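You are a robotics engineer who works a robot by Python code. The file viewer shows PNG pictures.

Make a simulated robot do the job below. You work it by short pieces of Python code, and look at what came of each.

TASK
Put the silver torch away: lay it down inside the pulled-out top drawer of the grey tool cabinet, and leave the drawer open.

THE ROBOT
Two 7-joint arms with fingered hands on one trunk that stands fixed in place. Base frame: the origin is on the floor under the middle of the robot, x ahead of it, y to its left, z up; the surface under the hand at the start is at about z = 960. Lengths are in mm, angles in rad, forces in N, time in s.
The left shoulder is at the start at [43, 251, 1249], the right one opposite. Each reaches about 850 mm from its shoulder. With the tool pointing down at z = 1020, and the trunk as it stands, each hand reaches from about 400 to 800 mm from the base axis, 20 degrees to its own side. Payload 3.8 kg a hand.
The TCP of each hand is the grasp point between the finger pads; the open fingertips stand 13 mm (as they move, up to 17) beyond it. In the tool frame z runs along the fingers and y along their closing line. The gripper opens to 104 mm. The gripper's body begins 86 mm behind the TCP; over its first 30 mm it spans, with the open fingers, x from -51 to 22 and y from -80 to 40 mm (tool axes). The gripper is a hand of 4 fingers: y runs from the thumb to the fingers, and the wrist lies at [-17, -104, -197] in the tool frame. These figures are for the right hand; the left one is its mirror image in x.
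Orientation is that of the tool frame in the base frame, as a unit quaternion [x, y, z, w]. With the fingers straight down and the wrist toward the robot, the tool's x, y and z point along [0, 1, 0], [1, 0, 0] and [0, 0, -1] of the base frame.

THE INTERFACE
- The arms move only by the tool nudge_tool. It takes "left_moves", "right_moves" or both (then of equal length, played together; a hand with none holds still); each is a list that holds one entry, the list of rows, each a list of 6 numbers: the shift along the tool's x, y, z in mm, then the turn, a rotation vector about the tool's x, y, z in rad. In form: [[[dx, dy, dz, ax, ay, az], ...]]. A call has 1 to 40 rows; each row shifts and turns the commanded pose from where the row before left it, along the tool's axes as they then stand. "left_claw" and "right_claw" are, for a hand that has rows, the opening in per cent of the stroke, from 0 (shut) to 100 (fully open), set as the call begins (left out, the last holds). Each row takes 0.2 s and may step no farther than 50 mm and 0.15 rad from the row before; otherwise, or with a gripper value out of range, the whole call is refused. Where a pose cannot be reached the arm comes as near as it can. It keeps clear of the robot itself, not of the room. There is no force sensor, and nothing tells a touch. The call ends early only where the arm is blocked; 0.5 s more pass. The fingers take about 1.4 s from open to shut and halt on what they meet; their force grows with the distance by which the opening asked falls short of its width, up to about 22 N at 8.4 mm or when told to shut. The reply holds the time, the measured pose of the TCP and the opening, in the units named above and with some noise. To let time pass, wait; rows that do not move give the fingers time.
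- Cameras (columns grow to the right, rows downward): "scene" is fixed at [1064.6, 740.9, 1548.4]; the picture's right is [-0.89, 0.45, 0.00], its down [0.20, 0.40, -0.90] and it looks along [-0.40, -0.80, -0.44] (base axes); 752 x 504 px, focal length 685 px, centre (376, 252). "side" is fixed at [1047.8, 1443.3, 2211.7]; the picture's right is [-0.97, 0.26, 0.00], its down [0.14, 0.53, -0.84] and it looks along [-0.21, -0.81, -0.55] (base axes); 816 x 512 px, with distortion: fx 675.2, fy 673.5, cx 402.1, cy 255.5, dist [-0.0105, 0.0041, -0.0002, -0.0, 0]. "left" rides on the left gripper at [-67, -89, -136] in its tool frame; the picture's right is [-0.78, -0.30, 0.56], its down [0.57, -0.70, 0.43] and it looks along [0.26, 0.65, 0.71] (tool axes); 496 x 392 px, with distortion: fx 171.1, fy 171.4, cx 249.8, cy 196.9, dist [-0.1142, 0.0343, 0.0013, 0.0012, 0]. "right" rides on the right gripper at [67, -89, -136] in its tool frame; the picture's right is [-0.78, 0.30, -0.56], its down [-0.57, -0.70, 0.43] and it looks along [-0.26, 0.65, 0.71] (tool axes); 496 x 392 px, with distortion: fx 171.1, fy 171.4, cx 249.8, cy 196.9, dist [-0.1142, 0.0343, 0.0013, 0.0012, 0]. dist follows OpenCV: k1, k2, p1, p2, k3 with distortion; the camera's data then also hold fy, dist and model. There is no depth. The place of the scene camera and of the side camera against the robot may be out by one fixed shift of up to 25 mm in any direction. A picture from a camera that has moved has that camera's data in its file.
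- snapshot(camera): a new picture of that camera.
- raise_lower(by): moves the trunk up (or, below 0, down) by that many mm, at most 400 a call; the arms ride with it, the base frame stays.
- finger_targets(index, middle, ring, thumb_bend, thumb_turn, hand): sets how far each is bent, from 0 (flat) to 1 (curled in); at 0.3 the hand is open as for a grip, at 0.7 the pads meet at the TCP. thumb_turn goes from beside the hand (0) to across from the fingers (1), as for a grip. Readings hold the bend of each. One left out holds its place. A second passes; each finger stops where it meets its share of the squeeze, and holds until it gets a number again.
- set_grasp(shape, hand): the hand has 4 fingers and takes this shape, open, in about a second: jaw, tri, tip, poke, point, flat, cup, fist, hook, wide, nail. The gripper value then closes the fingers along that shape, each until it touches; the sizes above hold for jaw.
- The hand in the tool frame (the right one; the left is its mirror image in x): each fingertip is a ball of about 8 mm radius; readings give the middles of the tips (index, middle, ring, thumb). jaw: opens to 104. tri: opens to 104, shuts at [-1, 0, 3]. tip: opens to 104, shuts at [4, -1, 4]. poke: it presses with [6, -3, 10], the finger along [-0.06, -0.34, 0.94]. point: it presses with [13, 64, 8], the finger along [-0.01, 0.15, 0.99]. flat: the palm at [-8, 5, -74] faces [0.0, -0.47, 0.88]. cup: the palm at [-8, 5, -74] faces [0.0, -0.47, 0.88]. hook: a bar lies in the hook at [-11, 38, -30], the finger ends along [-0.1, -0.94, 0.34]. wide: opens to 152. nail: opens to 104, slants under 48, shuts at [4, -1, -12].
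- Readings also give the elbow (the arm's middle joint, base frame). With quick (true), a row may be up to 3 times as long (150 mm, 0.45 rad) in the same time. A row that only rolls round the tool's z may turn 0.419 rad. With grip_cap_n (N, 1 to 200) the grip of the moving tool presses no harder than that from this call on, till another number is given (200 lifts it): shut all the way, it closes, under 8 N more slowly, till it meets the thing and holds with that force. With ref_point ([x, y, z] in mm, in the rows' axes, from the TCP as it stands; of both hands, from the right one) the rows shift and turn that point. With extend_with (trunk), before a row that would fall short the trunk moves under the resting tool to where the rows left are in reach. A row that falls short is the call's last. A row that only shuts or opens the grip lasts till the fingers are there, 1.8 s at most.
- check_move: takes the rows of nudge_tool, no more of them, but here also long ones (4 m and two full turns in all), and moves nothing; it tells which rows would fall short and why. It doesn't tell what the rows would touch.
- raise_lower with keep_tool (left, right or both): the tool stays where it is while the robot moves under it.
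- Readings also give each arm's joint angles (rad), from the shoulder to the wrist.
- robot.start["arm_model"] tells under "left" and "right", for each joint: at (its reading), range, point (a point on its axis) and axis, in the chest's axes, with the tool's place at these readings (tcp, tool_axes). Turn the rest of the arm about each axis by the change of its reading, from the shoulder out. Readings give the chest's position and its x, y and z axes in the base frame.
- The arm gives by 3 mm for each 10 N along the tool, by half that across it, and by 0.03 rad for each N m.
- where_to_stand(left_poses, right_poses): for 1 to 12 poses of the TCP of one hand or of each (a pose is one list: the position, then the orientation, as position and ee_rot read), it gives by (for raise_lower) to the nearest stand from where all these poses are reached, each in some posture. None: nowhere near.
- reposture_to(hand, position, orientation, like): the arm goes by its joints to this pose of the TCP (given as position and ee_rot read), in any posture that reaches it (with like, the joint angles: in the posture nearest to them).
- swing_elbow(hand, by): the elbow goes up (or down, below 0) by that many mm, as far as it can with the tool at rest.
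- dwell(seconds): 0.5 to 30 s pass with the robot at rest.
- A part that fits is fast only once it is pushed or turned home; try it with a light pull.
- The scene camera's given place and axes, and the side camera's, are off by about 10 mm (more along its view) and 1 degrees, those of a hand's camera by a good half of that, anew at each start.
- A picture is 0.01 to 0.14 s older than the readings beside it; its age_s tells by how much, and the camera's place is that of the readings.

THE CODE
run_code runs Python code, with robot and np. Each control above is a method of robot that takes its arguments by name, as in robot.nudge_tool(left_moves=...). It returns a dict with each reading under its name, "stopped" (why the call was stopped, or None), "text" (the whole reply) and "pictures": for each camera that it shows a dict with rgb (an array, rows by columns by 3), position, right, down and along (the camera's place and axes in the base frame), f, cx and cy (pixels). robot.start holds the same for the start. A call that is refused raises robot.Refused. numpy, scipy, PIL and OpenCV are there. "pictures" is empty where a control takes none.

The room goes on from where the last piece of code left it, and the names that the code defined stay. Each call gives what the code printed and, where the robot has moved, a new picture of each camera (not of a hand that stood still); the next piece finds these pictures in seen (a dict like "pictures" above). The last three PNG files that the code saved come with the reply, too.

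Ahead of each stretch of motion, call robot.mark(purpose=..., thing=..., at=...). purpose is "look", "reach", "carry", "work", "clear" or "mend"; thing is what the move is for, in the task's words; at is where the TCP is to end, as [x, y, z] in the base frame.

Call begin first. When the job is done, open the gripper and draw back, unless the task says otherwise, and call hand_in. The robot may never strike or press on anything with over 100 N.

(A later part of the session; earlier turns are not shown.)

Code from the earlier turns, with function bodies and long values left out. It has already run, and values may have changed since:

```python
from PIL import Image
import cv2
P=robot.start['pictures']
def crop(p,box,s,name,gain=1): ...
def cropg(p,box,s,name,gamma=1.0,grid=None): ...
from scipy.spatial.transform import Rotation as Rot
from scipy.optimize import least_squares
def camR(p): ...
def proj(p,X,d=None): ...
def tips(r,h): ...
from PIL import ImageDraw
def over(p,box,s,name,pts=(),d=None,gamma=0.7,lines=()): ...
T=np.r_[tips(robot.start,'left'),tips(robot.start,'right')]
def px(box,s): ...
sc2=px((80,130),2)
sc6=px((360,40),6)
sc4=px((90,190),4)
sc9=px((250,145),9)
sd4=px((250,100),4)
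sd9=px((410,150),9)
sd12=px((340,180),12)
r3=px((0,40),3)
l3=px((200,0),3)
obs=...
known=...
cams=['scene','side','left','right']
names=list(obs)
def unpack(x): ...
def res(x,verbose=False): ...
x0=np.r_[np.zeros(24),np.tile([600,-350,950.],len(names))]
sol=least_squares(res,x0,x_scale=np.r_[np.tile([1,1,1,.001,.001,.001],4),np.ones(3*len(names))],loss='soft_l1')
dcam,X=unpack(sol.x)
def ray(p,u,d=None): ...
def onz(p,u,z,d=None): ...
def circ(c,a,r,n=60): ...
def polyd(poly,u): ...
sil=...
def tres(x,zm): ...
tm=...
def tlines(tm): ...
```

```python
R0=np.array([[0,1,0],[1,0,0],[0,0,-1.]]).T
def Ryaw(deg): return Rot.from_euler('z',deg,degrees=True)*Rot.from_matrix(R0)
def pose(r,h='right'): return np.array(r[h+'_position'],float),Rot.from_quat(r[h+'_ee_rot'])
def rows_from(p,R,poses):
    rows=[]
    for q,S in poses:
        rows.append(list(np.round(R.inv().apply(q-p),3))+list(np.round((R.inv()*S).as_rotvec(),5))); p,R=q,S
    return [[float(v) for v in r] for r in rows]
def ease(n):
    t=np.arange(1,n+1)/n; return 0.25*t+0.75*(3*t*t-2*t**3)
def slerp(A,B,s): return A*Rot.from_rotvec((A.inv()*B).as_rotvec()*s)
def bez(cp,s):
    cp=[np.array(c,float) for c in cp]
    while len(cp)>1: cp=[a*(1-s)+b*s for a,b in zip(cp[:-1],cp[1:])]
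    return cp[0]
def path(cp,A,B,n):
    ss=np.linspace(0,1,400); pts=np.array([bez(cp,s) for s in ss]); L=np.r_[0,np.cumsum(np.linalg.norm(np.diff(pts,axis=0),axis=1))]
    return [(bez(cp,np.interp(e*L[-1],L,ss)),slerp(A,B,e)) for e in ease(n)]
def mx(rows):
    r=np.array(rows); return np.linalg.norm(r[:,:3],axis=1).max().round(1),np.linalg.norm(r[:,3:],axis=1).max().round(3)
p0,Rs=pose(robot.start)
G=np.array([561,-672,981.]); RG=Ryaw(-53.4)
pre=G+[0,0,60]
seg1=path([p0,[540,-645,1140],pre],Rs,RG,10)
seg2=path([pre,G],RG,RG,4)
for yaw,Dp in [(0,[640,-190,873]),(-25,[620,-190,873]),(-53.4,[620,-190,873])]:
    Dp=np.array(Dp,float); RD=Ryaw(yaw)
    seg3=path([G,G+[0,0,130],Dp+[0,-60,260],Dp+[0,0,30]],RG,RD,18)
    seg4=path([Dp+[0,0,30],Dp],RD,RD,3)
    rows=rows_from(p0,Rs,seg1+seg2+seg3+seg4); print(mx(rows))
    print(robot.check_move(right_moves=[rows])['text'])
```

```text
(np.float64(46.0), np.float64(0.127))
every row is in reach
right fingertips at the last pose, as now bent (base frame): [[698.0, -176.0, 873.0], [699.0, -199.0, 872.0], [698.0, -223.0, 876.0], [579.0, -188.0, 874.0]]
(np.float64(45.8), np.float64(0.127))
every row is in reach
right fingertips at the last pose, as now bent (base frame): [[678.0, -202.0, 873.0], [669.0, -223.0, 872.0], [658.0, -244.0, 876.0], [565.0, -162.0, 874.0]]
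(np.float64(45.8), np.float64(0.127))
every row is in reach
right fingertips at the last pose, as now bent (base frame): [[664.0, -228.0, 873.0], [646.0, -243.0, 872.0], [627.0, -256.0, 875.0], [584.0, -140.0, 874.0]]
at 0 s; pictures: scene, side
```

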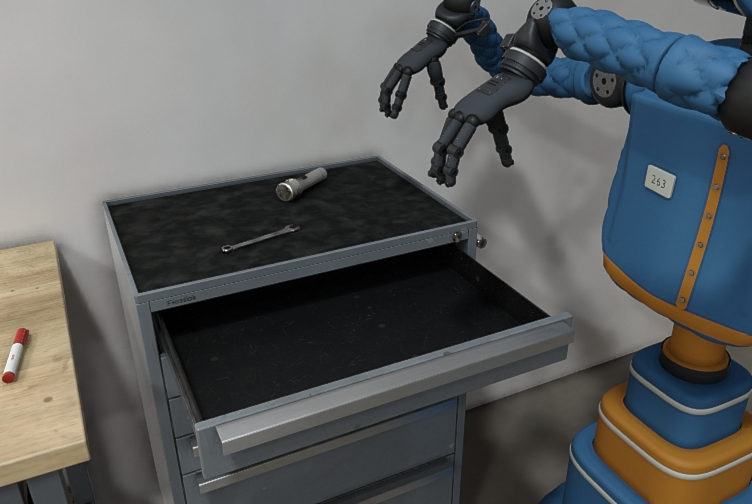

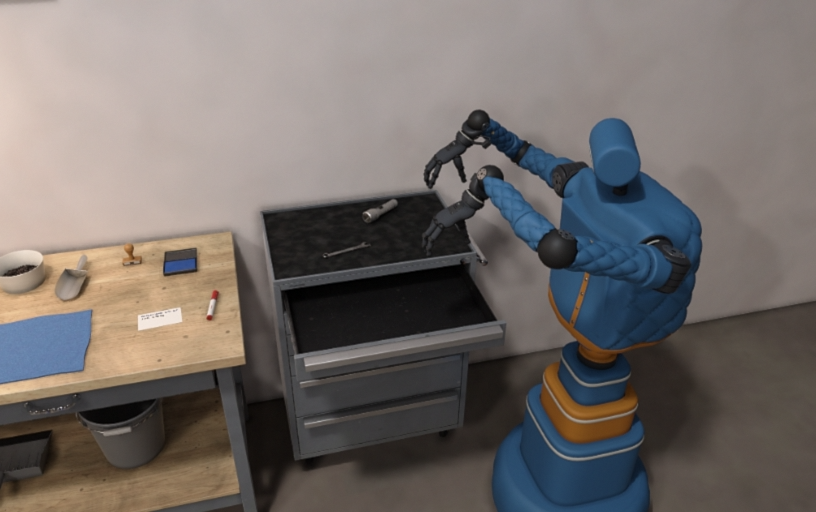

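```python
robot.mark(purpose='reach',thing='silver torch',at=G.tolist())
r=robot.nudge_tool(right_moves=[rows_from(p0,Rs,seg1)],right_claw=70)
print(r['text'])
```

```text
time_s: 3.2
left_position: [517.4, -57.7, 1206.1]
left_ee_rot: [0.708, 0.707, 0.0, -0.001]
left_width: 103.6
left_shape: jaw
left_bend: [0.3, 0.3, 0.3, 0.3, 0.98]
left_fingertips: [[-11.3, 59.3, 2.9], [10.4, 60.0, 3.1], [34.9, 60.0, 0.1], [0.1, -60.3, 0.8]]
left_joint angles: [1.963, 0.091, -1.478, 1.515, -1.89, 1.613, -1.738]
left_elbow: [349.0, 254.2, 1356.3]
right_position: [559.4, -668.4, 1044.8]
right_ee_rot: [0.95, 0.313, 0.003, 0.0]
right_width: 71.1
right_shape: jaw
right_bend: [0.42, 0.42, 0.42, 0.43, 0.99]
right_fingertips: [[11.0, 44.2, 4.3], [-11.0, 44.2, 4.0], [-33.5, 44.2, 0.2], [0.0, -44.5, 3.1]]
right_joint angles: [-0.869, 2.126, 0.408, 1.138, -1.606, 0.799, -2.042]
right_elbow: [203.9, -519.8, 1333.5]
right joints allow a turn about the tool's z of: [0.698, -0.524]
trunk travel left (down, up): [-400.0, 356.0]
chest position: [28.3, -1.1, 1248.5]
chest axes: [[0.9978, 0.0002, -0.066], [0.0, 1.0, 0.0018], [0.066, -0.0018, 0.9978]]
at 3 s; pictures: scene, right, side
```

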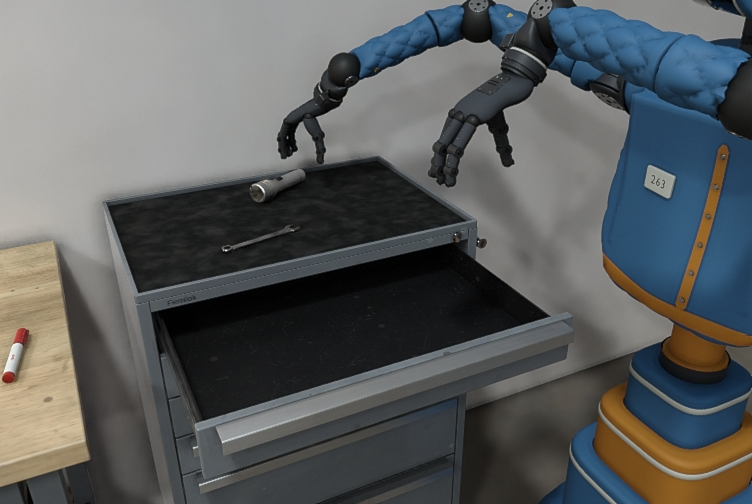

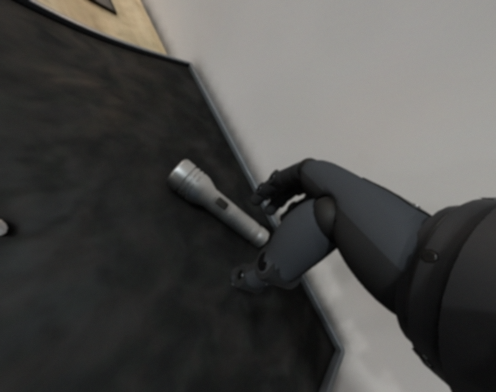

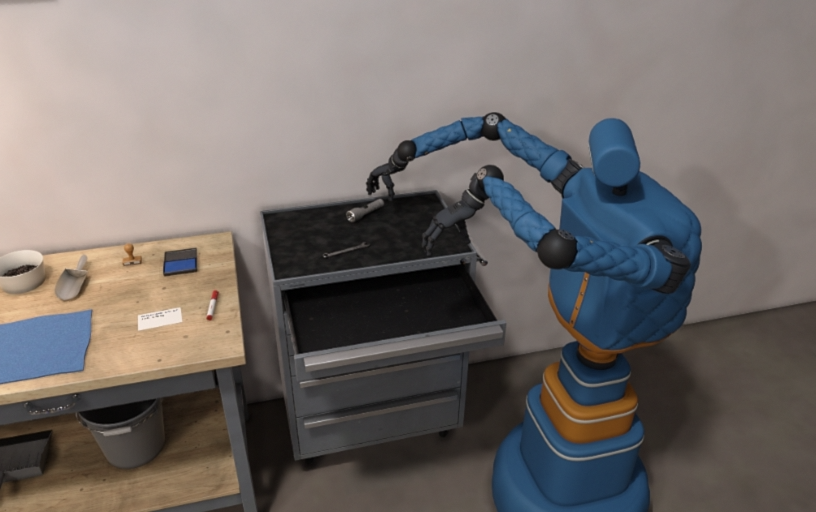

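```python
S1=dict(seen)
S2={}
for c in ['scene','side','right']:
    q=robot.snapshot(camera=c); S2[c]=q['pictures'][c]
print(q['text'])
for c,b in [('scene',(235,160,325,215)),('right',(150,140,250,240))]:
    A=S1[c]['rgb'][b[1]:b[3],b[0]:b[2]].mean(2).astype(np.float32); B=S2[c]['rgb'][b[1]:b[3],b[0]:b[2]].mean(2).astype(np.float32)
    print(c,cv2.phaseCorrelate(A,B),np.abs(A-B).mean())
over(S2['scene'],(230,125,340,215),9,'a.png',d=dcam['scene'],lines=tlines(tm),pts=tips(q,'right'))
over(S2['side'],(330,170,410,240),12,'b.png',d=dcam['side'],lines=tlines(tm),pts=tips(q,'right'))
over(S2['right'],(150,140,310,310),6,'c.png',d=dcam['right']*[0,0,0,1,1,1],lines=tlines(tm),pts=tips(q,'right'))
```

```text
taken
scene ((0.02136481965365533, 0.024093971463098995), 0.9955497755827727) 0.7268687
right ((0.019030975899148928, -0.02318217954791635), 1.009370655822754) 0.8901333
Traceback (most recent call last):
  File "code8", line 10, in <module>
    over(S2['scene'],(230,125,340,215),9,'a.png',d=dcam['scene'],lines=tlines(tm),pts=tips(q,'right'))
                                                                                      ~~~~^^^^^^^^^^^
  File "code3", line 17, in tips
    R=Rot.from_quat(r[h+'_ee_rot']).as_matrix()
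                    ~^^^^^^^^^^^^^
KeyError: 'right_ee_rot'
at 3 s; pictures: none, as the robot has not moved
```

```python
over(S2['scene'],(230,125,340,215),9,'a.png',d=dcam['scene'],lines=tlines(tm),pts=tips(r,'right'))
over(S2['side'],(330,170,410,240),12,'b.png',d=dcam['side'],lines=tlines(tm),pts=tips(r,'right'))
over(S2['right'],(150,140,310,310),6,'c.png',d=dcam['right']*[0,0,0,1,1,1],lines=tlines(tm),pts=tips(r,'right'))
print({k:v for k,v in S2['right'].items() if k!='rgb'})
```

```text
{'position': array([ 560.4, -559. , 1182.7]), 'right': array([-0.4511, -0.6996,  0.5542]), 'down': array([-0.8754,  0.2259, -0.4274]), 'along': array([ 0.1738, -0.6779, -0.7143]), 'f': 171.1, 'cx': 249.8, 'cy': 196.9, 'fy': 171.4, 'dist': array([-0.1142,  0.0343,  0.0013,  0.0012,  0.    ]), 'model': 'radial', 'age_s': 0.048}
at 3 s; pictures: a.png, b.png, c.png
```

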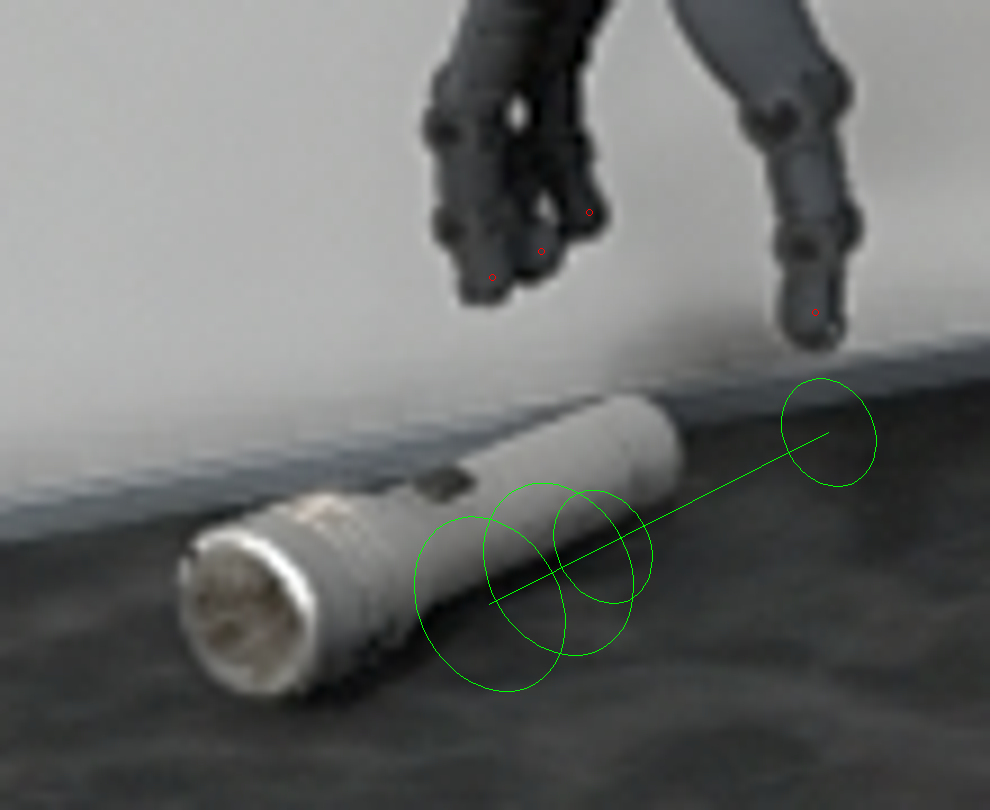

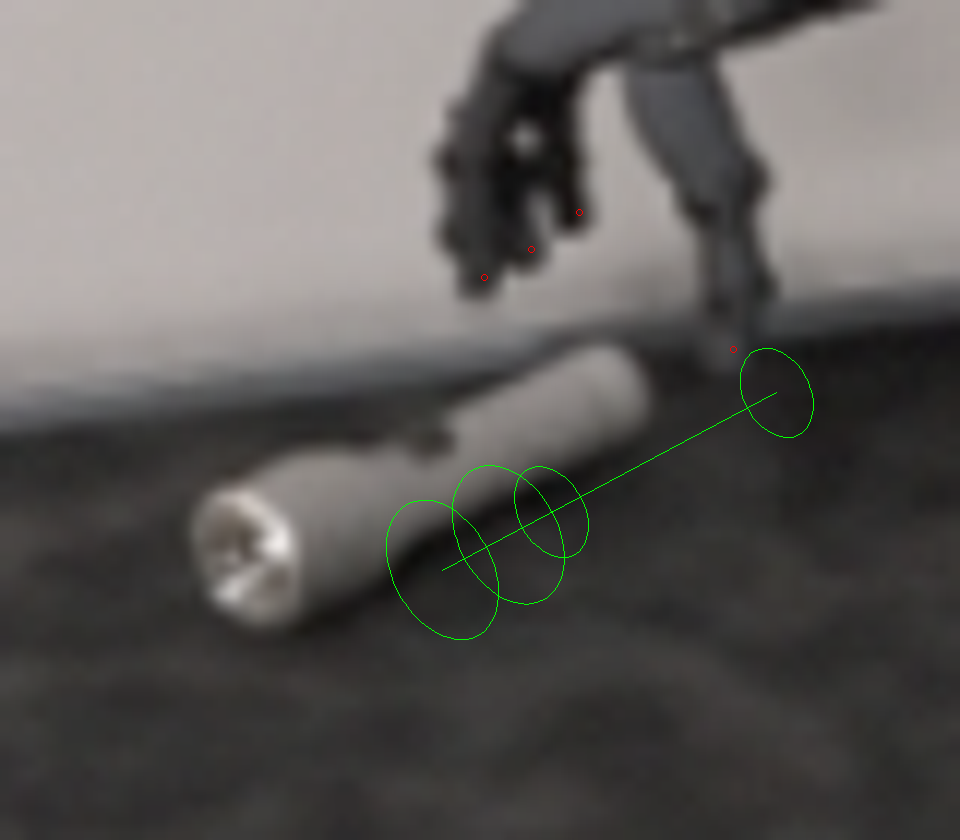

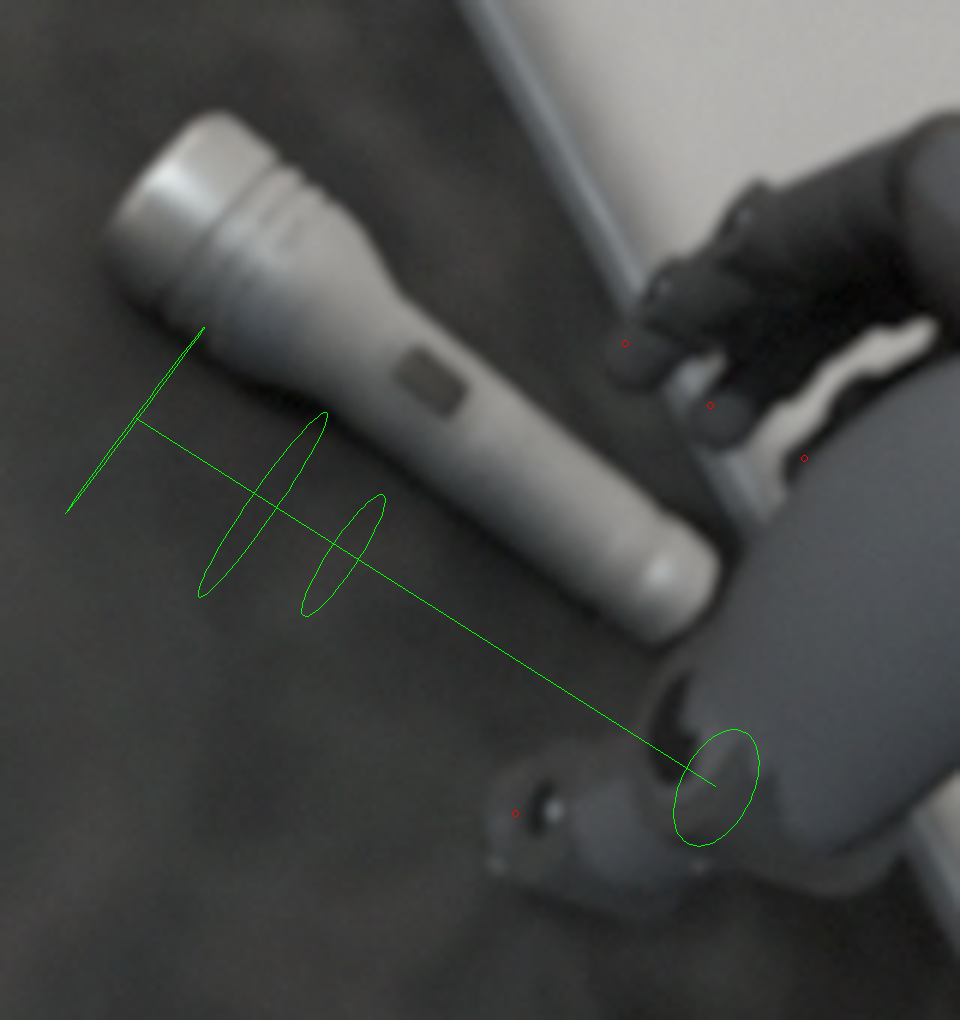

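```python
dloc=camR(P['right'])@dcam['right'][:3]
def dright(p): return np.r_[camR(p).T@dloc,dcam['right'][3:]]
a9=px((230,125),9); b12=px((330,170),12); c6=px((150,140),6)
dd={'scene':dcam['scene'],'side':dcam['side'],'right':dright(S2['right'])}
print('tips in hand cam',[ (np.array(u)-proj(S2['right'],t,dd['right'])[0]).round(1) for u,t in zip([c6(637,360),c6(720,420),c6(525,825)],tips(r,'right')[[0,1,3]])])
sil={'scene':{'lens':[a9(*q) for q in [(179,590),(270,695),(235,528),(318,625),(205,665),(292,565)]],
 'body':[a9(*q) for q in [(480,450),(540,422),(600,397),(450,590),(520,553),(600,517),(660,490),(684,455),(668,415),(630,393)]]},
 'side':{'lens':[b12(*q) for q in [(192,535),(265,630),(235,487),(300,580)]],
 'body':[b12(*q) for q in [(470,405),(560,360),(450,520),(540,470),(610,440),(650,395),(605,343)]]},
 'right':{'lens':[c6(*q) for q in [(103,245),(222,110),(150,170)]],
 'body':[c6(*q) for q in [(420,305),(520,390),(640,495),(340,417),(450,500),(570,588),(722,570),(700,615),(655,645)]]}}
def tres2(x,zm):
    L=x[:3]; Tl=x[3:6]; a=(L-Tl)/np.linalg.norm(L-Tl); rr=[]
    for c in sil:
        pl=proj(S2[c],circ(L,a,x[6],200),dd[c]); pb=proj(S2[c],np.r_[circ(Tl,a,x[7],200),circ(L,a,x[7],200)],dd[c])
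        if c=='right': pl=proj(S2[c],np.r_[circ(L,a,x[6],200),circ(L-20*a,a,x[6],200)],dd[c])
        w=0.8 if c=='right' else 0.5
        rr+=[polyd((pl-pl.mean(0))*50,(np.array(u)-pl.mean(0))*50)/50/w for u in sil[c]['lens']]
        rr+=[polyd((pb-pb.mean(0))*50,(np.array(u)-pb.mean(0))*50)/50/w for u in sil[c]['body']]
    if zm: rr+=[(L[2]-x[6]-zm)/.7,(Tl[2]-x[7]-zm)/.7]
    return np.array(rr)
for zm in [None,960,962]:
    s=least_squares(tres2,tm+[58,-15,0,50,-15,0,0,0],args=(zm,),diff_step=1e-4)
    a=s.x[:3]-s.x[3:6]
    print(zm,s.x.round(1),'len',np.linalg.norm(a).round(1),'yaw',np.degrees(np.arctan2(a[1],a[0])).round(1),'cost',round(s.cost,2))
    if zm is None: tm2=s.x
over(S2['scene'],(230,125,340,215),9,'a.png',d=dd['scene'],lines=tlines(tm2),pts=tips(r,'right'))
over(S2['right'],(150,40,370,392),3,'b.png',d=dd['right'],lines=tlines(tm2)+[np.linspace(X['C'],X['D'],30),np.linspace(X['C'],X['B'],30),np.linspace(X['A'],X['D'],30)],pts=tips(r,'right'))
over(S2['right'],(150,140,310,310),6,'c.png',d=dd['right'],lines=tlines(tm2),pts=tips(r,'right'))
```

```text
tips in hand cam [array([ 2.2, -1.1]), array([ 1.7, -1.3]), array([ 2. , -3.6])]
None [ 679.4 -649.   983.4  545.2 -740.7  973.2   21.9   14.9] len 162.8 yaw 34.4 cost 11.11
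960 [ 679.3 -649.5  982.8  545.3 -739.3  974.4   22.3   14.8] len 161.5 yaw 33.8 cost 12.62
962 [ 679.3 -649.2  983.5  545.5 -737.6  975.5   21.9   14.6] len 160.6 yaw 33.5 cost 15.53
at 3 s; pictures: a.png, b.png, c.png
```

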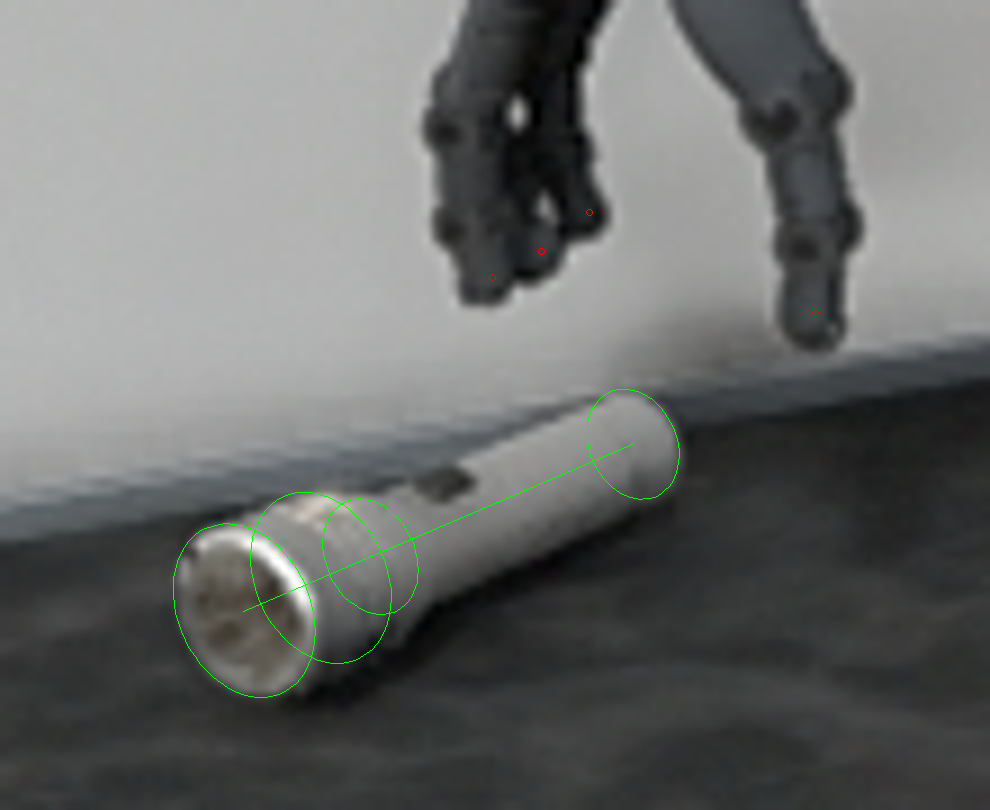

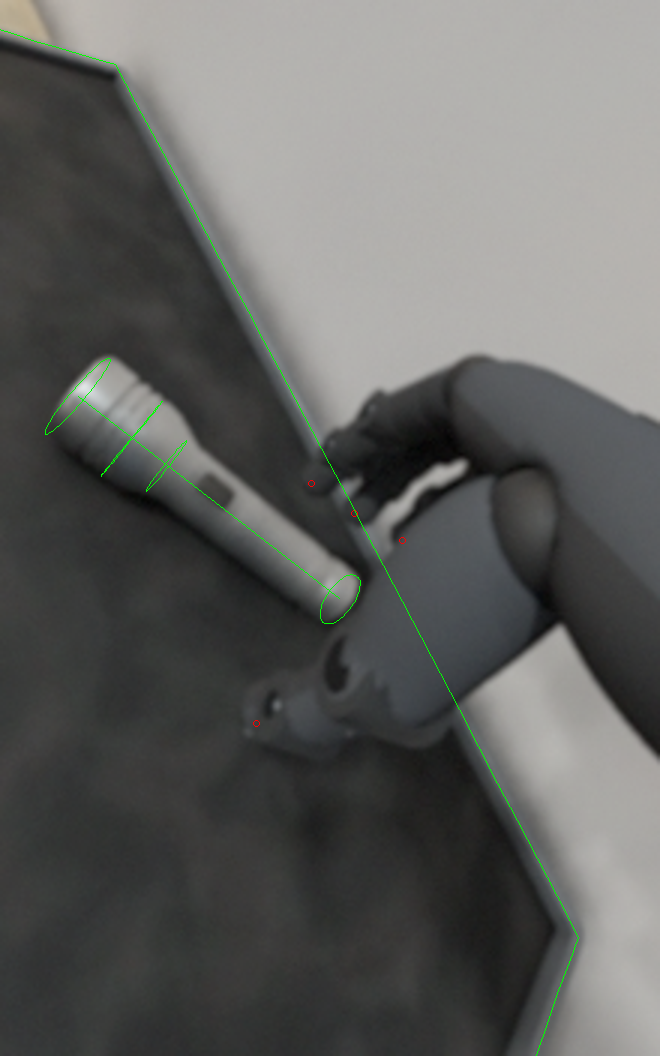

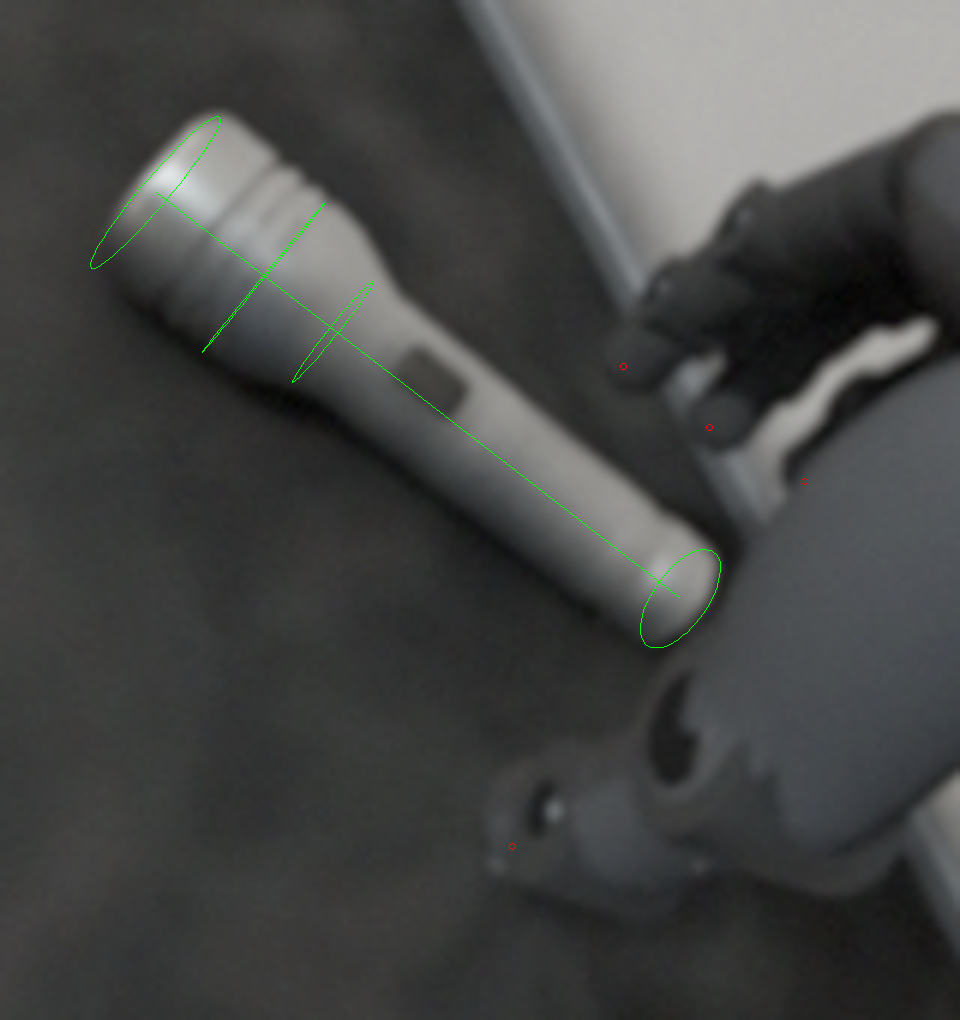

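```python
import re,json
def cm_tips(rows):
    t=robot.check_move(right_moves=[rows])['text']
    m=re.search(r'\[\[.*?\]\]',t[t.find('fingertips'):]); return (np.array(json.loads(m.group(0))) if m else None),t
t0,t=cm_tips([[0,0,0,0,0,0]]); print(t); print(tips(r,'right').round(1))
for ax in range(3):
    v=[0]*6; v[ax]=-200
    t1,t=cm_tips([v]); print(ax,None if t1 is None else ((t0-t1).mean(0)/200).round(4))
print(RG.as_matrix().T.round(4)); print(pose(r)[1].as_matrix().T.round(4))
```

```text
every row is in reach
right fingertips at the last pose, as now bent (base frame): [[595.0, -699.0, 1039.0], [577.0, -712.0, 1039.0], [560.0, -725.0, 1043.0], [533.0, -634.0, 1040.0]]
[[ 594.5 -697.4 1040.6]
 [ 576.9 -710.5 1040.8]
 [ 558.7 -723.9 1044.5]
 [ 533.  -632.6 1041.6]]
0 [0.8025 0.595  0.    ]
1 [ 0.5962 -0.805   0.    ]
2 [ 0.0025  0.     -1.    ]
[[ 0.8028  0.5962  0.    ]
 [ 0.5962 -0.8028  0.    ]
 [ 0.      0.     -1.    ]]
[[ 0.8041  0.5944  0.0057]
 [ 0.5944 -0.8042  0.0019]
 [ 0.0057  0.0019 -1.    ]]
at 3 s; pictures: scene, side
```

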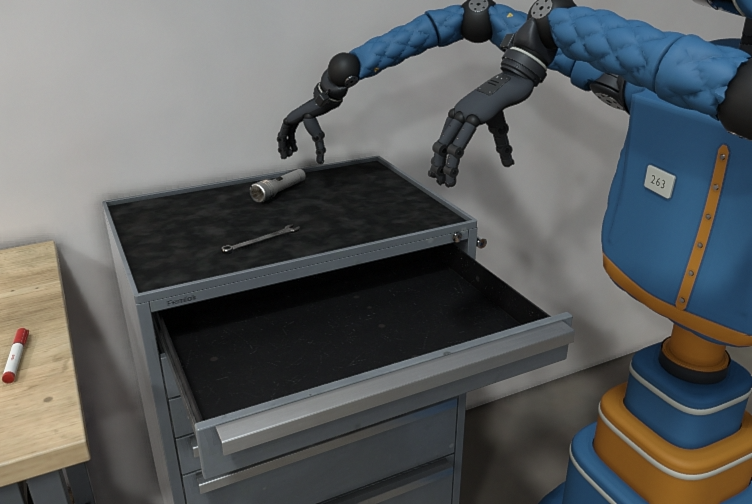

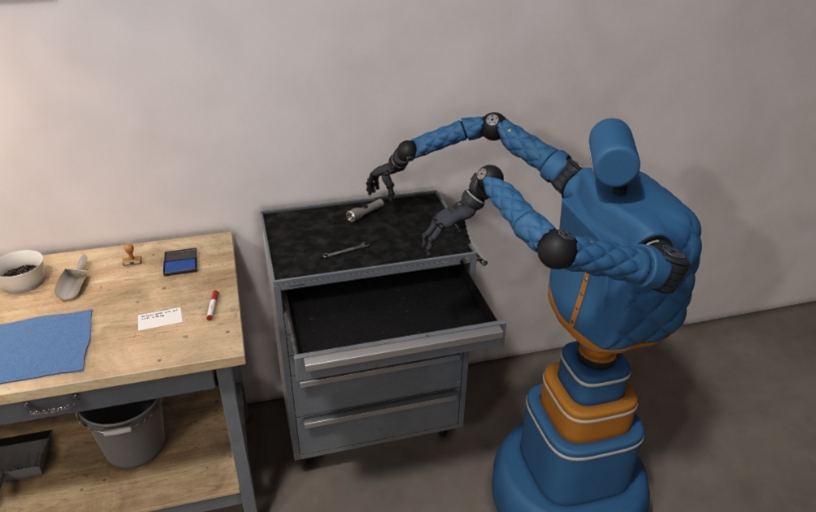

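```python
pc=np.array([559.8,-669.7,1043.2]); Rc=RG
G2=np.array([614,-693,980.5]); RG2=Ryaw(-56.2)
seg=path([pc,G2+[0,0,62],G2+[0,0,52],G2],Rc,RG2,7)
Lt=np.array([679,-649.5,983]);Tt=np.array([545.3,-739.3,974.4]); at=(Lt-Tt)/np.linalg.norm(Lt-Tt)
ft=np.array(r['right_fingertips'])
cl=[]
for q,S in seg:
    tp=q+S.apply(ft); v=tp-Tt; cl.append((np.linalg.norm(v-np.outer(v@at,at),axis=1)-15-9).min().round(1))
print(cl)
rows=rows_from(pc,Rc,seg); print(mx(rows))
t1,t=cm_tips(rows); print(t)
if t.startswith('every row is in reach') and min(cl)>8:
    robot.mark(purpose='reach',thing='silver torch',at=G2.tolist())
    r=robot.nudge_tool(right_moves=[rows]); print(r['text']); pc,Rc=G2.copy(),RG2
```

```text
[np.float64(36.6), np.float64(36.8), np.float64(38.1), np.float64(33.0), np.float64(24.1), np.float64(20.3), np.float64(20.1)]
(np.float64(20.1), np.float64(0.01))
right hand would fall short: row 4, 5, 6, 7 (row 4: joint 1 at its end (1 is at the shoulder); short by 9.0 mm and 0.0 rad; another posture of the arm reaches the last pose; with extend_with the robot looks for a place from which the rows are in reach)
right fingertips at the last pose, as now bent (base frame): [[648.0, -724.0, 977.0], [630.0, -736.0, 977.0], [611.0, -748.0, 981.0], [589.0, -656.0, 978.0]]
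at 3 s; pictures: scene, side
```

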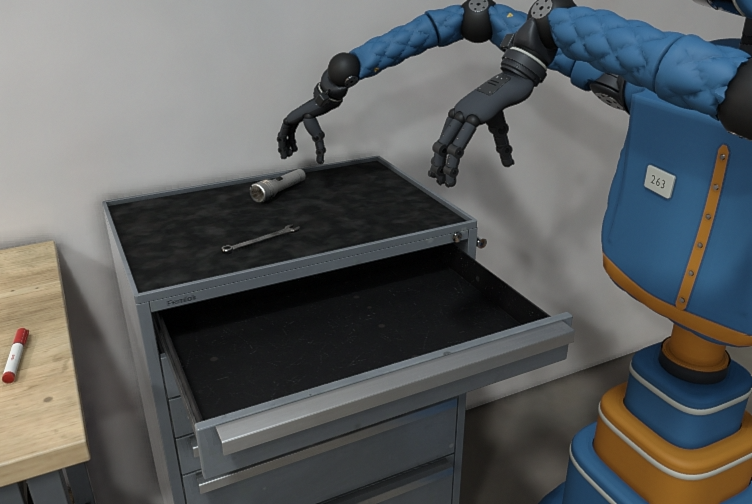

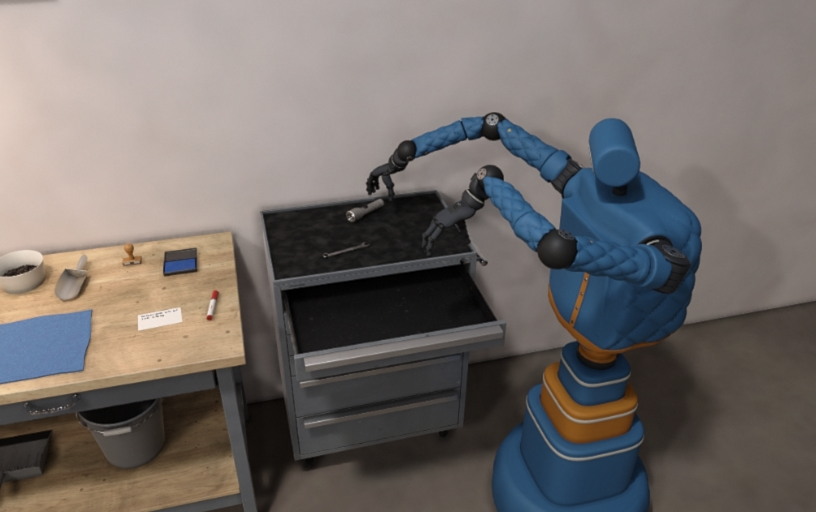

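```python
for tilt in [5,8,11,14]:
    RG2=Ryaw(-56.2)*Rot.from_euler('x',-tilt,degrees=True)
    print(tilt,'tool z',RG2.apply([0,0,1]).round(2))
    seg=path([pc,G2+[0,0,62],G2+[0,0,52],G2],Rc,RG2,7)
    t1,t=cm_tips(rows_from(pc,Rc,seg)); print(t)
    for yaw in [-10,-30]:
        Dp=np.array([640,-190,873.]); RD=Ryaw(yaw)*Rot.from_euler('x',-tilt,degrees=True)
        seg3=path([G2,G2+[0,0,130],Dp+[0,-60,260],Dp+[0,0,30]],RG2,RD,19)
        seg4=path([Dp+[0,0,30],Dp],RD,RD,3)
        print('  ',yaw,cm_tips(rows_from(pc,Rc,seg+seg3+seg4))[1].split('\n')[0])
```

```text
5 tool z [ 0.05 -0.07 -1.  ]
right hand would fall short: row 5, 6, 7 (row 5: joint 1 at its end (1 is at the shoulder); short by 16.0 mm and 0.017 rad; another posture of the arm reaches the last pose; with extend_with the robot looks for a place from which the rows are in reach)
right fingertips at the last pose, as now bent (base frame): [[648.0, -724.0, 981.0], [630.0, -736.0, 981.0], [611.0, -748.0, 984.0], [590.0, -656.0, 974.0]]
   -10 right hand would fall short: row 5, 6, 7, 23, 24, 25, 26, 27, 28, 29 (row 5: joint 1 at its end (1 is at the shoulder); short by 16.0 mm and 0.017 rad; another posture of the arm reaches the last pose; with extend_with the robot looks for a place from which the rows are in reach)
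   -30 right hand would fall short: row 5, 6, 7, 21, 22, 23, 24, 25, 26, 27, 28, 29 (row 5: joint 1 at its end (1 is at the shoulder); short by 16.0 mm and 0.017 rad; another posture of the arm reaches the last pose; with extend_with the robot looks for a place from which the rows are in reach)
8 tool z [ 0.08 -0.12 -0.99]
right hand would fall short: row 5, 6, 7 (row 5: joint 1 at its end (1 is at the shoulder); short by 4.0 mm and 0.0 rad; another posture of the arm reaches the last pose; with extend_with the robot looks for a place from which the rows are in reach)
right fingertips at the last pose, as now bent (base frame): [[648.0, -724.0, 983.0], [630.0, -736.0, 983.0], [611.0, -748.0, 987.0], [590.0, -657.0, 971.0]]
   -10 right hand would fall short: row 5, 6, 7, 22, 23, 24, 25, 26, 27, 28, 29 (row 5: joint 1 at its end (1 is at the shoulder); short by 4.0 mm and 0.0 rad; another posture of the arm reaches the last pose; with extend_with the robot looks for a place from which the rows are in reach)
   -30 right hand would fall short: row 5, 6, 7, 21, 22, 23, 24, 25, 26, 27, 28, 29 (row 5: joint 1 at its end (1 is at the shoulder); short by 4.0 mm and 0.0 rad; another posture of the arm reaches the last pose; with extend_with the robot looks for a place from which the rows are in reach)
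11 tool z [ 0.11 -0.16 -0.98]
right hand would fall short: row 6, 7 (row 6: joint 1 at its end (1 is at the shoulder); short by 8.0 mm and 0.017 rad; another posture of the arm reaches the last pose; with extend_with the robot looks for a place from which the rows are in reach)
right fingertips at the last pose, as now bent (base frame): [[648.0, -724.0, 985.0], [630.0, -736.0, 985.0], [611.0, -747.0, 989.0], [590.0, -657.0, 969.0]]
   -10 right hand would fall short: row 6, 7, 22, 23, 24, 25, 26, 27, 28, 29 (row 6: joint 1 at its end (1 is at the shoulder); short by 8.0 mm and 0.017 rad; another posture of the arm reaches the last pose; with extend_with the robot looks for a place from which the rows are in reach)
   -30 right hand would fall short: row 6, 7, 21, 22, 23, 24, 25, 26, 27, 28, 29 (row 6: joint 1 at its end (1 is at the shoulder); short by 8.0 mm and 0.017 rad; another posture of the arm reaches the last pose; with extend_with the robot looks for a place from which the rows are in reach)
14 tool z [ 0.13 -0.2  -0.97]
right hand would fall short: row 7 (row 7: joint 1 at its end (1 is at the shoulder); short by 8.0 mm and 0.017 rad; another posture of the arm reaches the last pose; with extend_with the robot looks for a place from which the rows are in reach)
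right fingertips at the last pose, as now bent (base frame): [[648.0, -723.0, 987.0], [630.0, -736.0, 987.0], [611.0, -747.0, 991.0], [591.0, -658.0, 967.0]]
   -10 right hand would fall short: row 7, 22, 23, 24, 25, 26, 27, 28, 29 (row 7: joint 1 at its end (1 is at the shoulder); short by 8.0 mm and 0.017 rad; another posture of the arm reaches the last pose; with extend_with the robot looks for a place from which the rows are in reach)
   -30 right hand would fall short: row 7, 21, 22, 23, 24, 25, 26, 27, 28, 29 (row 7: joint 1 at its end (1 is at the shoulder); short by 8.0 mm and 0.017 rad; another posture of the arm reaches the last pose; with extend_with the robot looks for a place from which the rows are in reach)
at 3 s; pictures: scene, side
```

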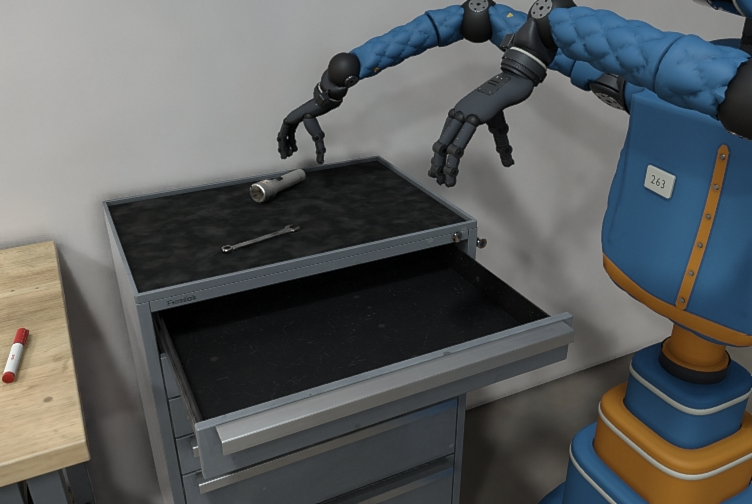

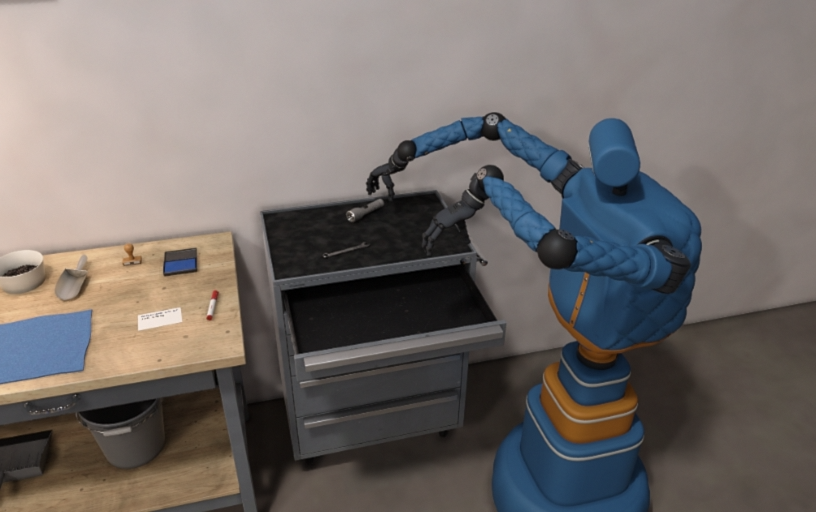

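```python
AM=robot.start['arm_model']
def fk(q,h='right',cpos=None,cax=None):
    m=AM[h]; Rm=np.eye(3); t=np.zeros(3); pts=[]
    for i in range(7):
        a=np.array(m['axis'][i]); a=a/np.linalg.norm(a); p=np.array(m['point'][i])
        pts.append(Rm@p+t)
        Ri=Rot.from_rotvec(a*(q[i]-m['at'][i])).as_matrix()
        t=t+Rm@(p-Ri@p); Rm=Rm@Ri
    tcp=Rm@np.array(m['tcp'])+t; Rt=Rm@np.array(m['tool_axes']).T
    C=np.array(r['chest axes'] if cax is None else cax).T; c=np.array(r['chest position'] if cpos is None else cpos)
    return C@tcp+c,C@Rt,np.array(pts)@C.T+c
qn=np.array(r['right_joint angles']); print(fk(qn)[0],r['right_position']); print(fk(qn)[2].round(0))
rng=np.array(AM['right']['range'])
def ik(p,R,q0,dz=0,fix=None,w=0.5):
    cp=np.array(r['chest position'])+[0,0,dz]
    def f(q):
        a,B,_=fk(q,cpos=cp); e=np.r_[a-p,200*Rot.from_matrix(B@R.as_matrix().T).as_rotvec(),w*(q-q0)]
        if fix: e=np.r_[e,100*(q[fix[0]]-fix[1])]
        return e
    s=least_squares(f,np.clip(q0,rng[:,0]+.01,rng[:,1]-.01),bounds=(rng[:,0],rng[:,1])); return s.x,np.linalg.norm(s.fun[:6]),fk(s.x,cpos=cp)[2]
RG2=Ryaw(-56.2)
for name,p,R in [('grasp',G2,RG2),('drawer-10',np.array([640,-190,873.]),Ryaw(-10)),('drawer-30',np.array([600,-200,873.]),Ryaw(-30)),('drawer0',np.array([560,-210,873.]),Ryaw(0))]:
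    for dz in [0,-60,-100,-140,-180,-220]:
        best=None
        for q1 in np.arange(-1.15,0.2,0.1):
            q,e,pts=ik(p,R,qn,dz,(0,q1))
            if e<0.5 and abs(q[0]-q1)<.02: best=(q,pts[3])
        print(name,dz,None if best is None else (best[0].round(2),best[1].round(0)))
print(robot.where_to_stand(right_poses=[list(G2)+list(RG2.as_quat()),[640,-190,873]+list(Ryaw(-10).as_quat())])['text'])
```

```text
[ 557.36691594 -666.52313433 1046.96548114] [559.4, -668.4, 1044.8]
[[  45. -181. 1248.]
 [  45. -250. 1248.]
 [  86. -332. 1278.]
 [ 205. -518. 1333.]
 [ 294. -559. 1315.]
 [ 480. -592. 1243.]
 [ 500. -619. 1199.]]
grasp 0 None
grasp -60 None
grasp -100 None
grasp -140 None
grasp -180 None
grasp -220 None
drawer-10 0 None
drawer-10 -60 None
drawer-10 -100 None
drawer-10 -140 None
drawer-10 -180 None
drawer-10 -220 None
drawer-30 0 None
drawer-30 -60 None
drawer-30 -100 None
drawer-30 -140 None
drawer-30 -180 None
drawer-30 -220 None
drawer0 0 None
drawer0 -60 None
drawer0 -100 (array([-1.05,  2.56,  0.68,  1.86, -2.19,  0.72, -1.5 ]), array([ 306., -412., 1251.]))
drawer0 -140 (array([-0.95,  2.55,  0.68,  1.88, -2.06,  0.73, -1.59]), array([ 292., -415., 1235.]))
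drawer0 -180 (array([-0.85,  2.55,  0.68,  1.89, -1.92,  0.74, -1.7 ]), array([ 278., -415., 1219.]))
drawer0 -220 (array([-0.75,  2.55,  0.67,  1.88, -1.78,  0.75, -1.8 ]), array([ 263., -413., 1203.]))
by: -200.0
at 3 s; pictures: scene, side
```

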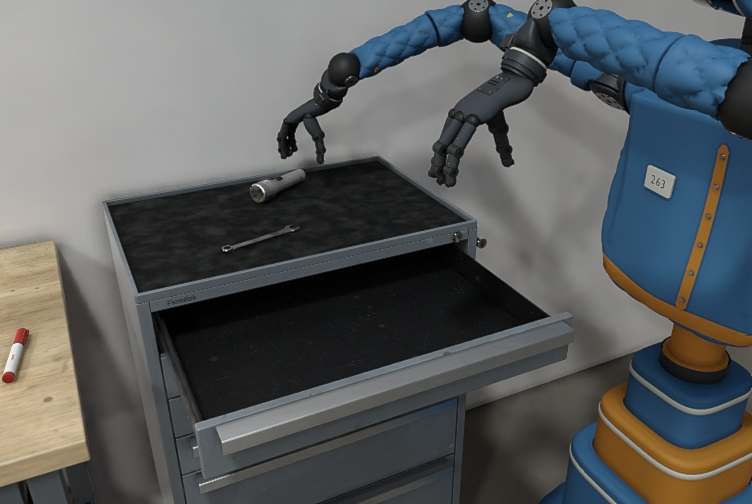

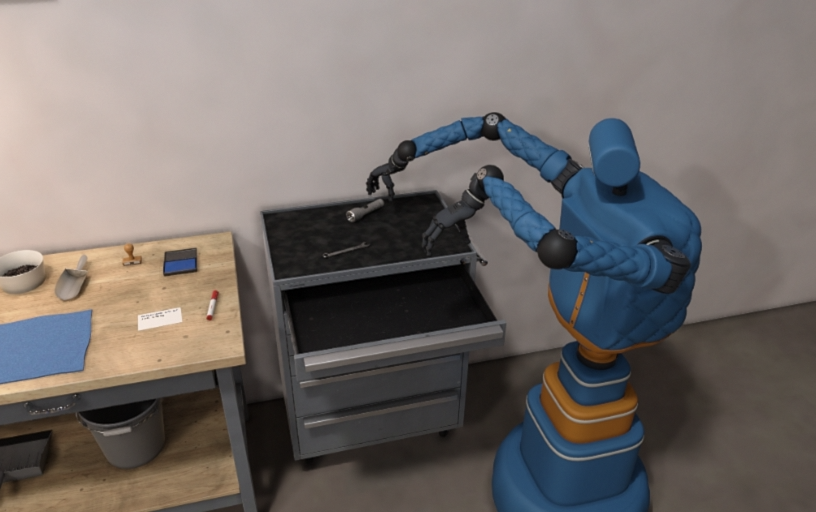

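```python
qalt=np.array([qn[0]+np.pi-0.7,np.pi-qn[1],qn[2]-np.pi+0.7,*qn[3:]])
def RT(yaw,tilt): return Ryaw(yaw)*Rot.from_euler('x',-tilt,degrees=True)
for tilt in [0,8,15]:
    for dz in [0,-70,-140,-200]:
        for nm,q0 in [('cur',qn),('alt',qalt)]:
            q,e,pts=ik(G2,RT(-56.2,tilt),q0,dz)
            print('grasp',tilt,dz,nm,q.round(2),round(e,1),pts[3].round(0))
for Dp,yaw in [([600,-200,873.],0),([560,-230,873.],-20),([620,-220,873.],-20)]:
    for dz in [0,-140,-200]:
        for nm,q0 in [('cur',qn),('alt',qalt)]:
            q,e,pts=ik(np.array(Dp),RT(yaw,8),q0,dz)
            print(Dp,yaw,dz,nm,q.round(2),round(e,1),pts[3].round(0))
```

```text
grasp 0 0 cur [-1.15  2.44  0.    0.83 -0.88  0.45 -2.21] 23.4 [ 286. -458. 1306.]
grasp 0 0 alt [ 1.57  0.78 -1.98  0.33 -1.55  0.84 -2.45] 0.0 [ 292. -456. 1220.]
grasp 0 -70 cur [-1.15  2.47  0.    0.6  -0.63  0.68 -2.49] 5.3 [ 292. -449. 1238.]
grasp 0 -70 alt [ 1.75  0.84 -2.02  0.46 -1.62  0.96 -2.43] 0.0 [ 280. -471. 1193.]
grasp 0 -140 cur [-1.15  2.48  0.11  0.37 -0.63  0.92 -2.62] 0.5 [ 295. -445. 1170.]
grasp 0 -140 alt [ 1.86  0.78 -2.01  0.34 -1.6   1.07 -2.55] 0.0 [ 289. -458. 1151.]
grasp 0 -200 cur [-1.15  2.48  0.44  0.2  -0.92  1.08 -2.68] 5.3 [ 300. -438. 1114.]
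grasp 0 -200 alt [ 1.93  0.7  -2.02  0.19 -1.57  1.15 -2.66] 5.3 [ 300. -438. 1114.]
grasp 8 0 cur [-1.15  2.45  0.    0.89 -1.26  0.39 -1.84] 12.2 [ 288. -455. 1307.]
grasp 8 0 alt [ 1.69  0.93 -2.14  0.75 -1.9   0.75 -1.99] 0.0 [ 258. -493. 1243.]
grasp 8 -70 cur [-1.12  2.29  0.48  0.81 -1.54  0.71 -2.04] 0.0 [ 260. -484. 1238.]
grasp 8 -70 alt [ 1.84  0.97 -2.12  0.81 -1.91  0.89 -2.08] 0.0 [ 246. -502. 1205.]
grasp 8 -140 cur [-0.99  2.29  0.51  0.79 -1.5   0.83 -2.17] 0.0 [ 252. -482. 1196.]
grasp 8 -140 alt [ 1.97  0.96 -2.1   0.79 -1.88  1.   -2.19] 0.0 [ 243. -500. 1162.]
grasp 8 -200 cur [-0.93  2.33  0.55  0.7  -1.45  0.94 -2.3 ] 0.0 [ 253. -474. 1153.]
grasp 8 -200 alt [ 2.06  0.91 -2.09  0.7  -1.82  1.08 -2.31] 0.0 [ 250. -488. 1125.]
grasp 15 0 cur [-1.15  2.46  0.    0.97 -1.73  0.39 -1.38] 5.8 [ 290. -453. 1307.]
grasp 15 0 alt [ 1.69  0.99 -2.13  0.91 -2.21  0.76 -1.71] 0.0 [ 243. -506. 1243.]
grasp 15 -70 cur [-1.04  2.27  0.39  0.99 -1.85  0.66 -1.7 ] 0.0 [ 250. -489. 1250.]
grasp 15 -70 alt [ 1.85  1.04 -2.11  0.99 -2.17  0.88 -1.85] 0.0 [ 229. -515. 1203.]
grasp 15 -140 cur [-0.9   2.27  0.39  0.99 -1.75  0.76 -1.87] 0.0 [ 237. -489. 1210.]
grasp 15 -140 alt [ 1.99  1.04 -2.09  0.99 -2.11  0.98 -1.98] 0.0 [ 223. -515. 1159.]
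grasp 15 -200 cur [-0.81  2.29  0.42  0.93 -1.66  0.84 -2.03] 0.0 [ 232. -484. 1169.]
grasp 15 -200 alt [ 2.1   1.01 -2.1   0.93 -2.05  1.06 -2.11] 0.0 [ 225. -508. 1122.]
[600, -200, 873.0] 0 0 cur [-1.15  2.57  0.52  1.8  -2.77  0.55 -1.01] 61.3 [ 315. -413. 1321.]
[600, -200, 873.0] 0 0 alt [ 1.43  0.68 -1.89  1.63 -2.67  0.89 -1.62] 0.0 [ 306. -430. 1184.]
[600, -200, 873.0] 0 -140 cur [-1.09  2.53  0.81  1.81 -2.29  0.8  -1.51] 0.0 [ 305. -417. 1202.]
[600, -200, 873.0] 0 -140 alt [ 1.76  0.75 -1.91  1.81 -2.34  1.01 -1.76] 0.0 [ 298. -450. 1131.]
[600, -200, 873.0] 0 -200 cur [-0.92  2.54  0.78  1.83 -2.1   0.78 -1.62] 0.0 [ 288. -415. 1185.]
[600, -200, 873.0] 0 -200 alt [ 1.9   0.76 -1.91  1.83 -2.19  1.05 -1.84] 0.0 [ 291. -451. 1106.]
[560, -230, 873.0] -20 0 cur [-1.15  2.57  0.52  1.91 -2.59  0.82 -0.86] 50.7 [ 315. -413. 1321.]
[560, -230, 873.0] -20 0 alt [ 1.46  0.69 -1.97  1.78 -2.68  1.23 -1.26] 0.0 [ 305. -434. 1191.]
[560, -230, 873.0] -20 -140 cur [-1.02  2.55  0.76  1.97 -2.26  1.1  -1.16] 0.0 [ 301. -413. 1219.]
[560, -230, 873.0] -20 -140 alt [ 1.79  0.77 -1.95  1.97 -2.38  1.34 -1.39] 0.0 [ 295. -453. 1137.]
[560, -230, 873.0] -20 -200 cur [-0.85  2.55  0.74  1.98 -2.1   1.07 -1.25] 0.0 [ 279. -412. 1201.]
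[560, -230, 873.0] -20 -200 alt [ 1.94  0.77 -1.93  1.98 -2.23  1.37 -1.46] 0.0 [ 286. -456. 1113.]
[620, -220, 873.0] -20 0 cur [-1.15  2.57  0.55  1.77 -2.53  0.69 -0.96] 77.2 [ 315. -412. 1322.]
[620, -220, 873.0] -20 0 alt [ 1.49  0.56 -1.98  1.52 -2.57  1.09 -1.34] 0.0 [ 328. -397. 1196.]
[620, -220, 873.0] -20 -140 cur [-1.15  2.57  0.9   1.73 -2.22  1.05 -1.35] 7.2 [ 317. -406. 1189.]
[620, -220, 873.0] -20 -140 alt [ 1.8   0.63 -1.97  1.7  -2.3   1.21 -1.48] 0.0 [ 319. -418. 1143.]
[620, -220, 873.0] -20 -200 cur [-1.07  2.57  0.97  1.72 -2.09  1.13 -1.47] 0.0 [ 308. -405. 1154.]
[620, -220, 873.0] -20 -200 alt [ 1.93  0.64 -1.97  1.72 -2.18  1.25 -1.55] 0.0 [ 311. -421. 1118.]
at 3 s; pictures: none, as the robot has not moved
```

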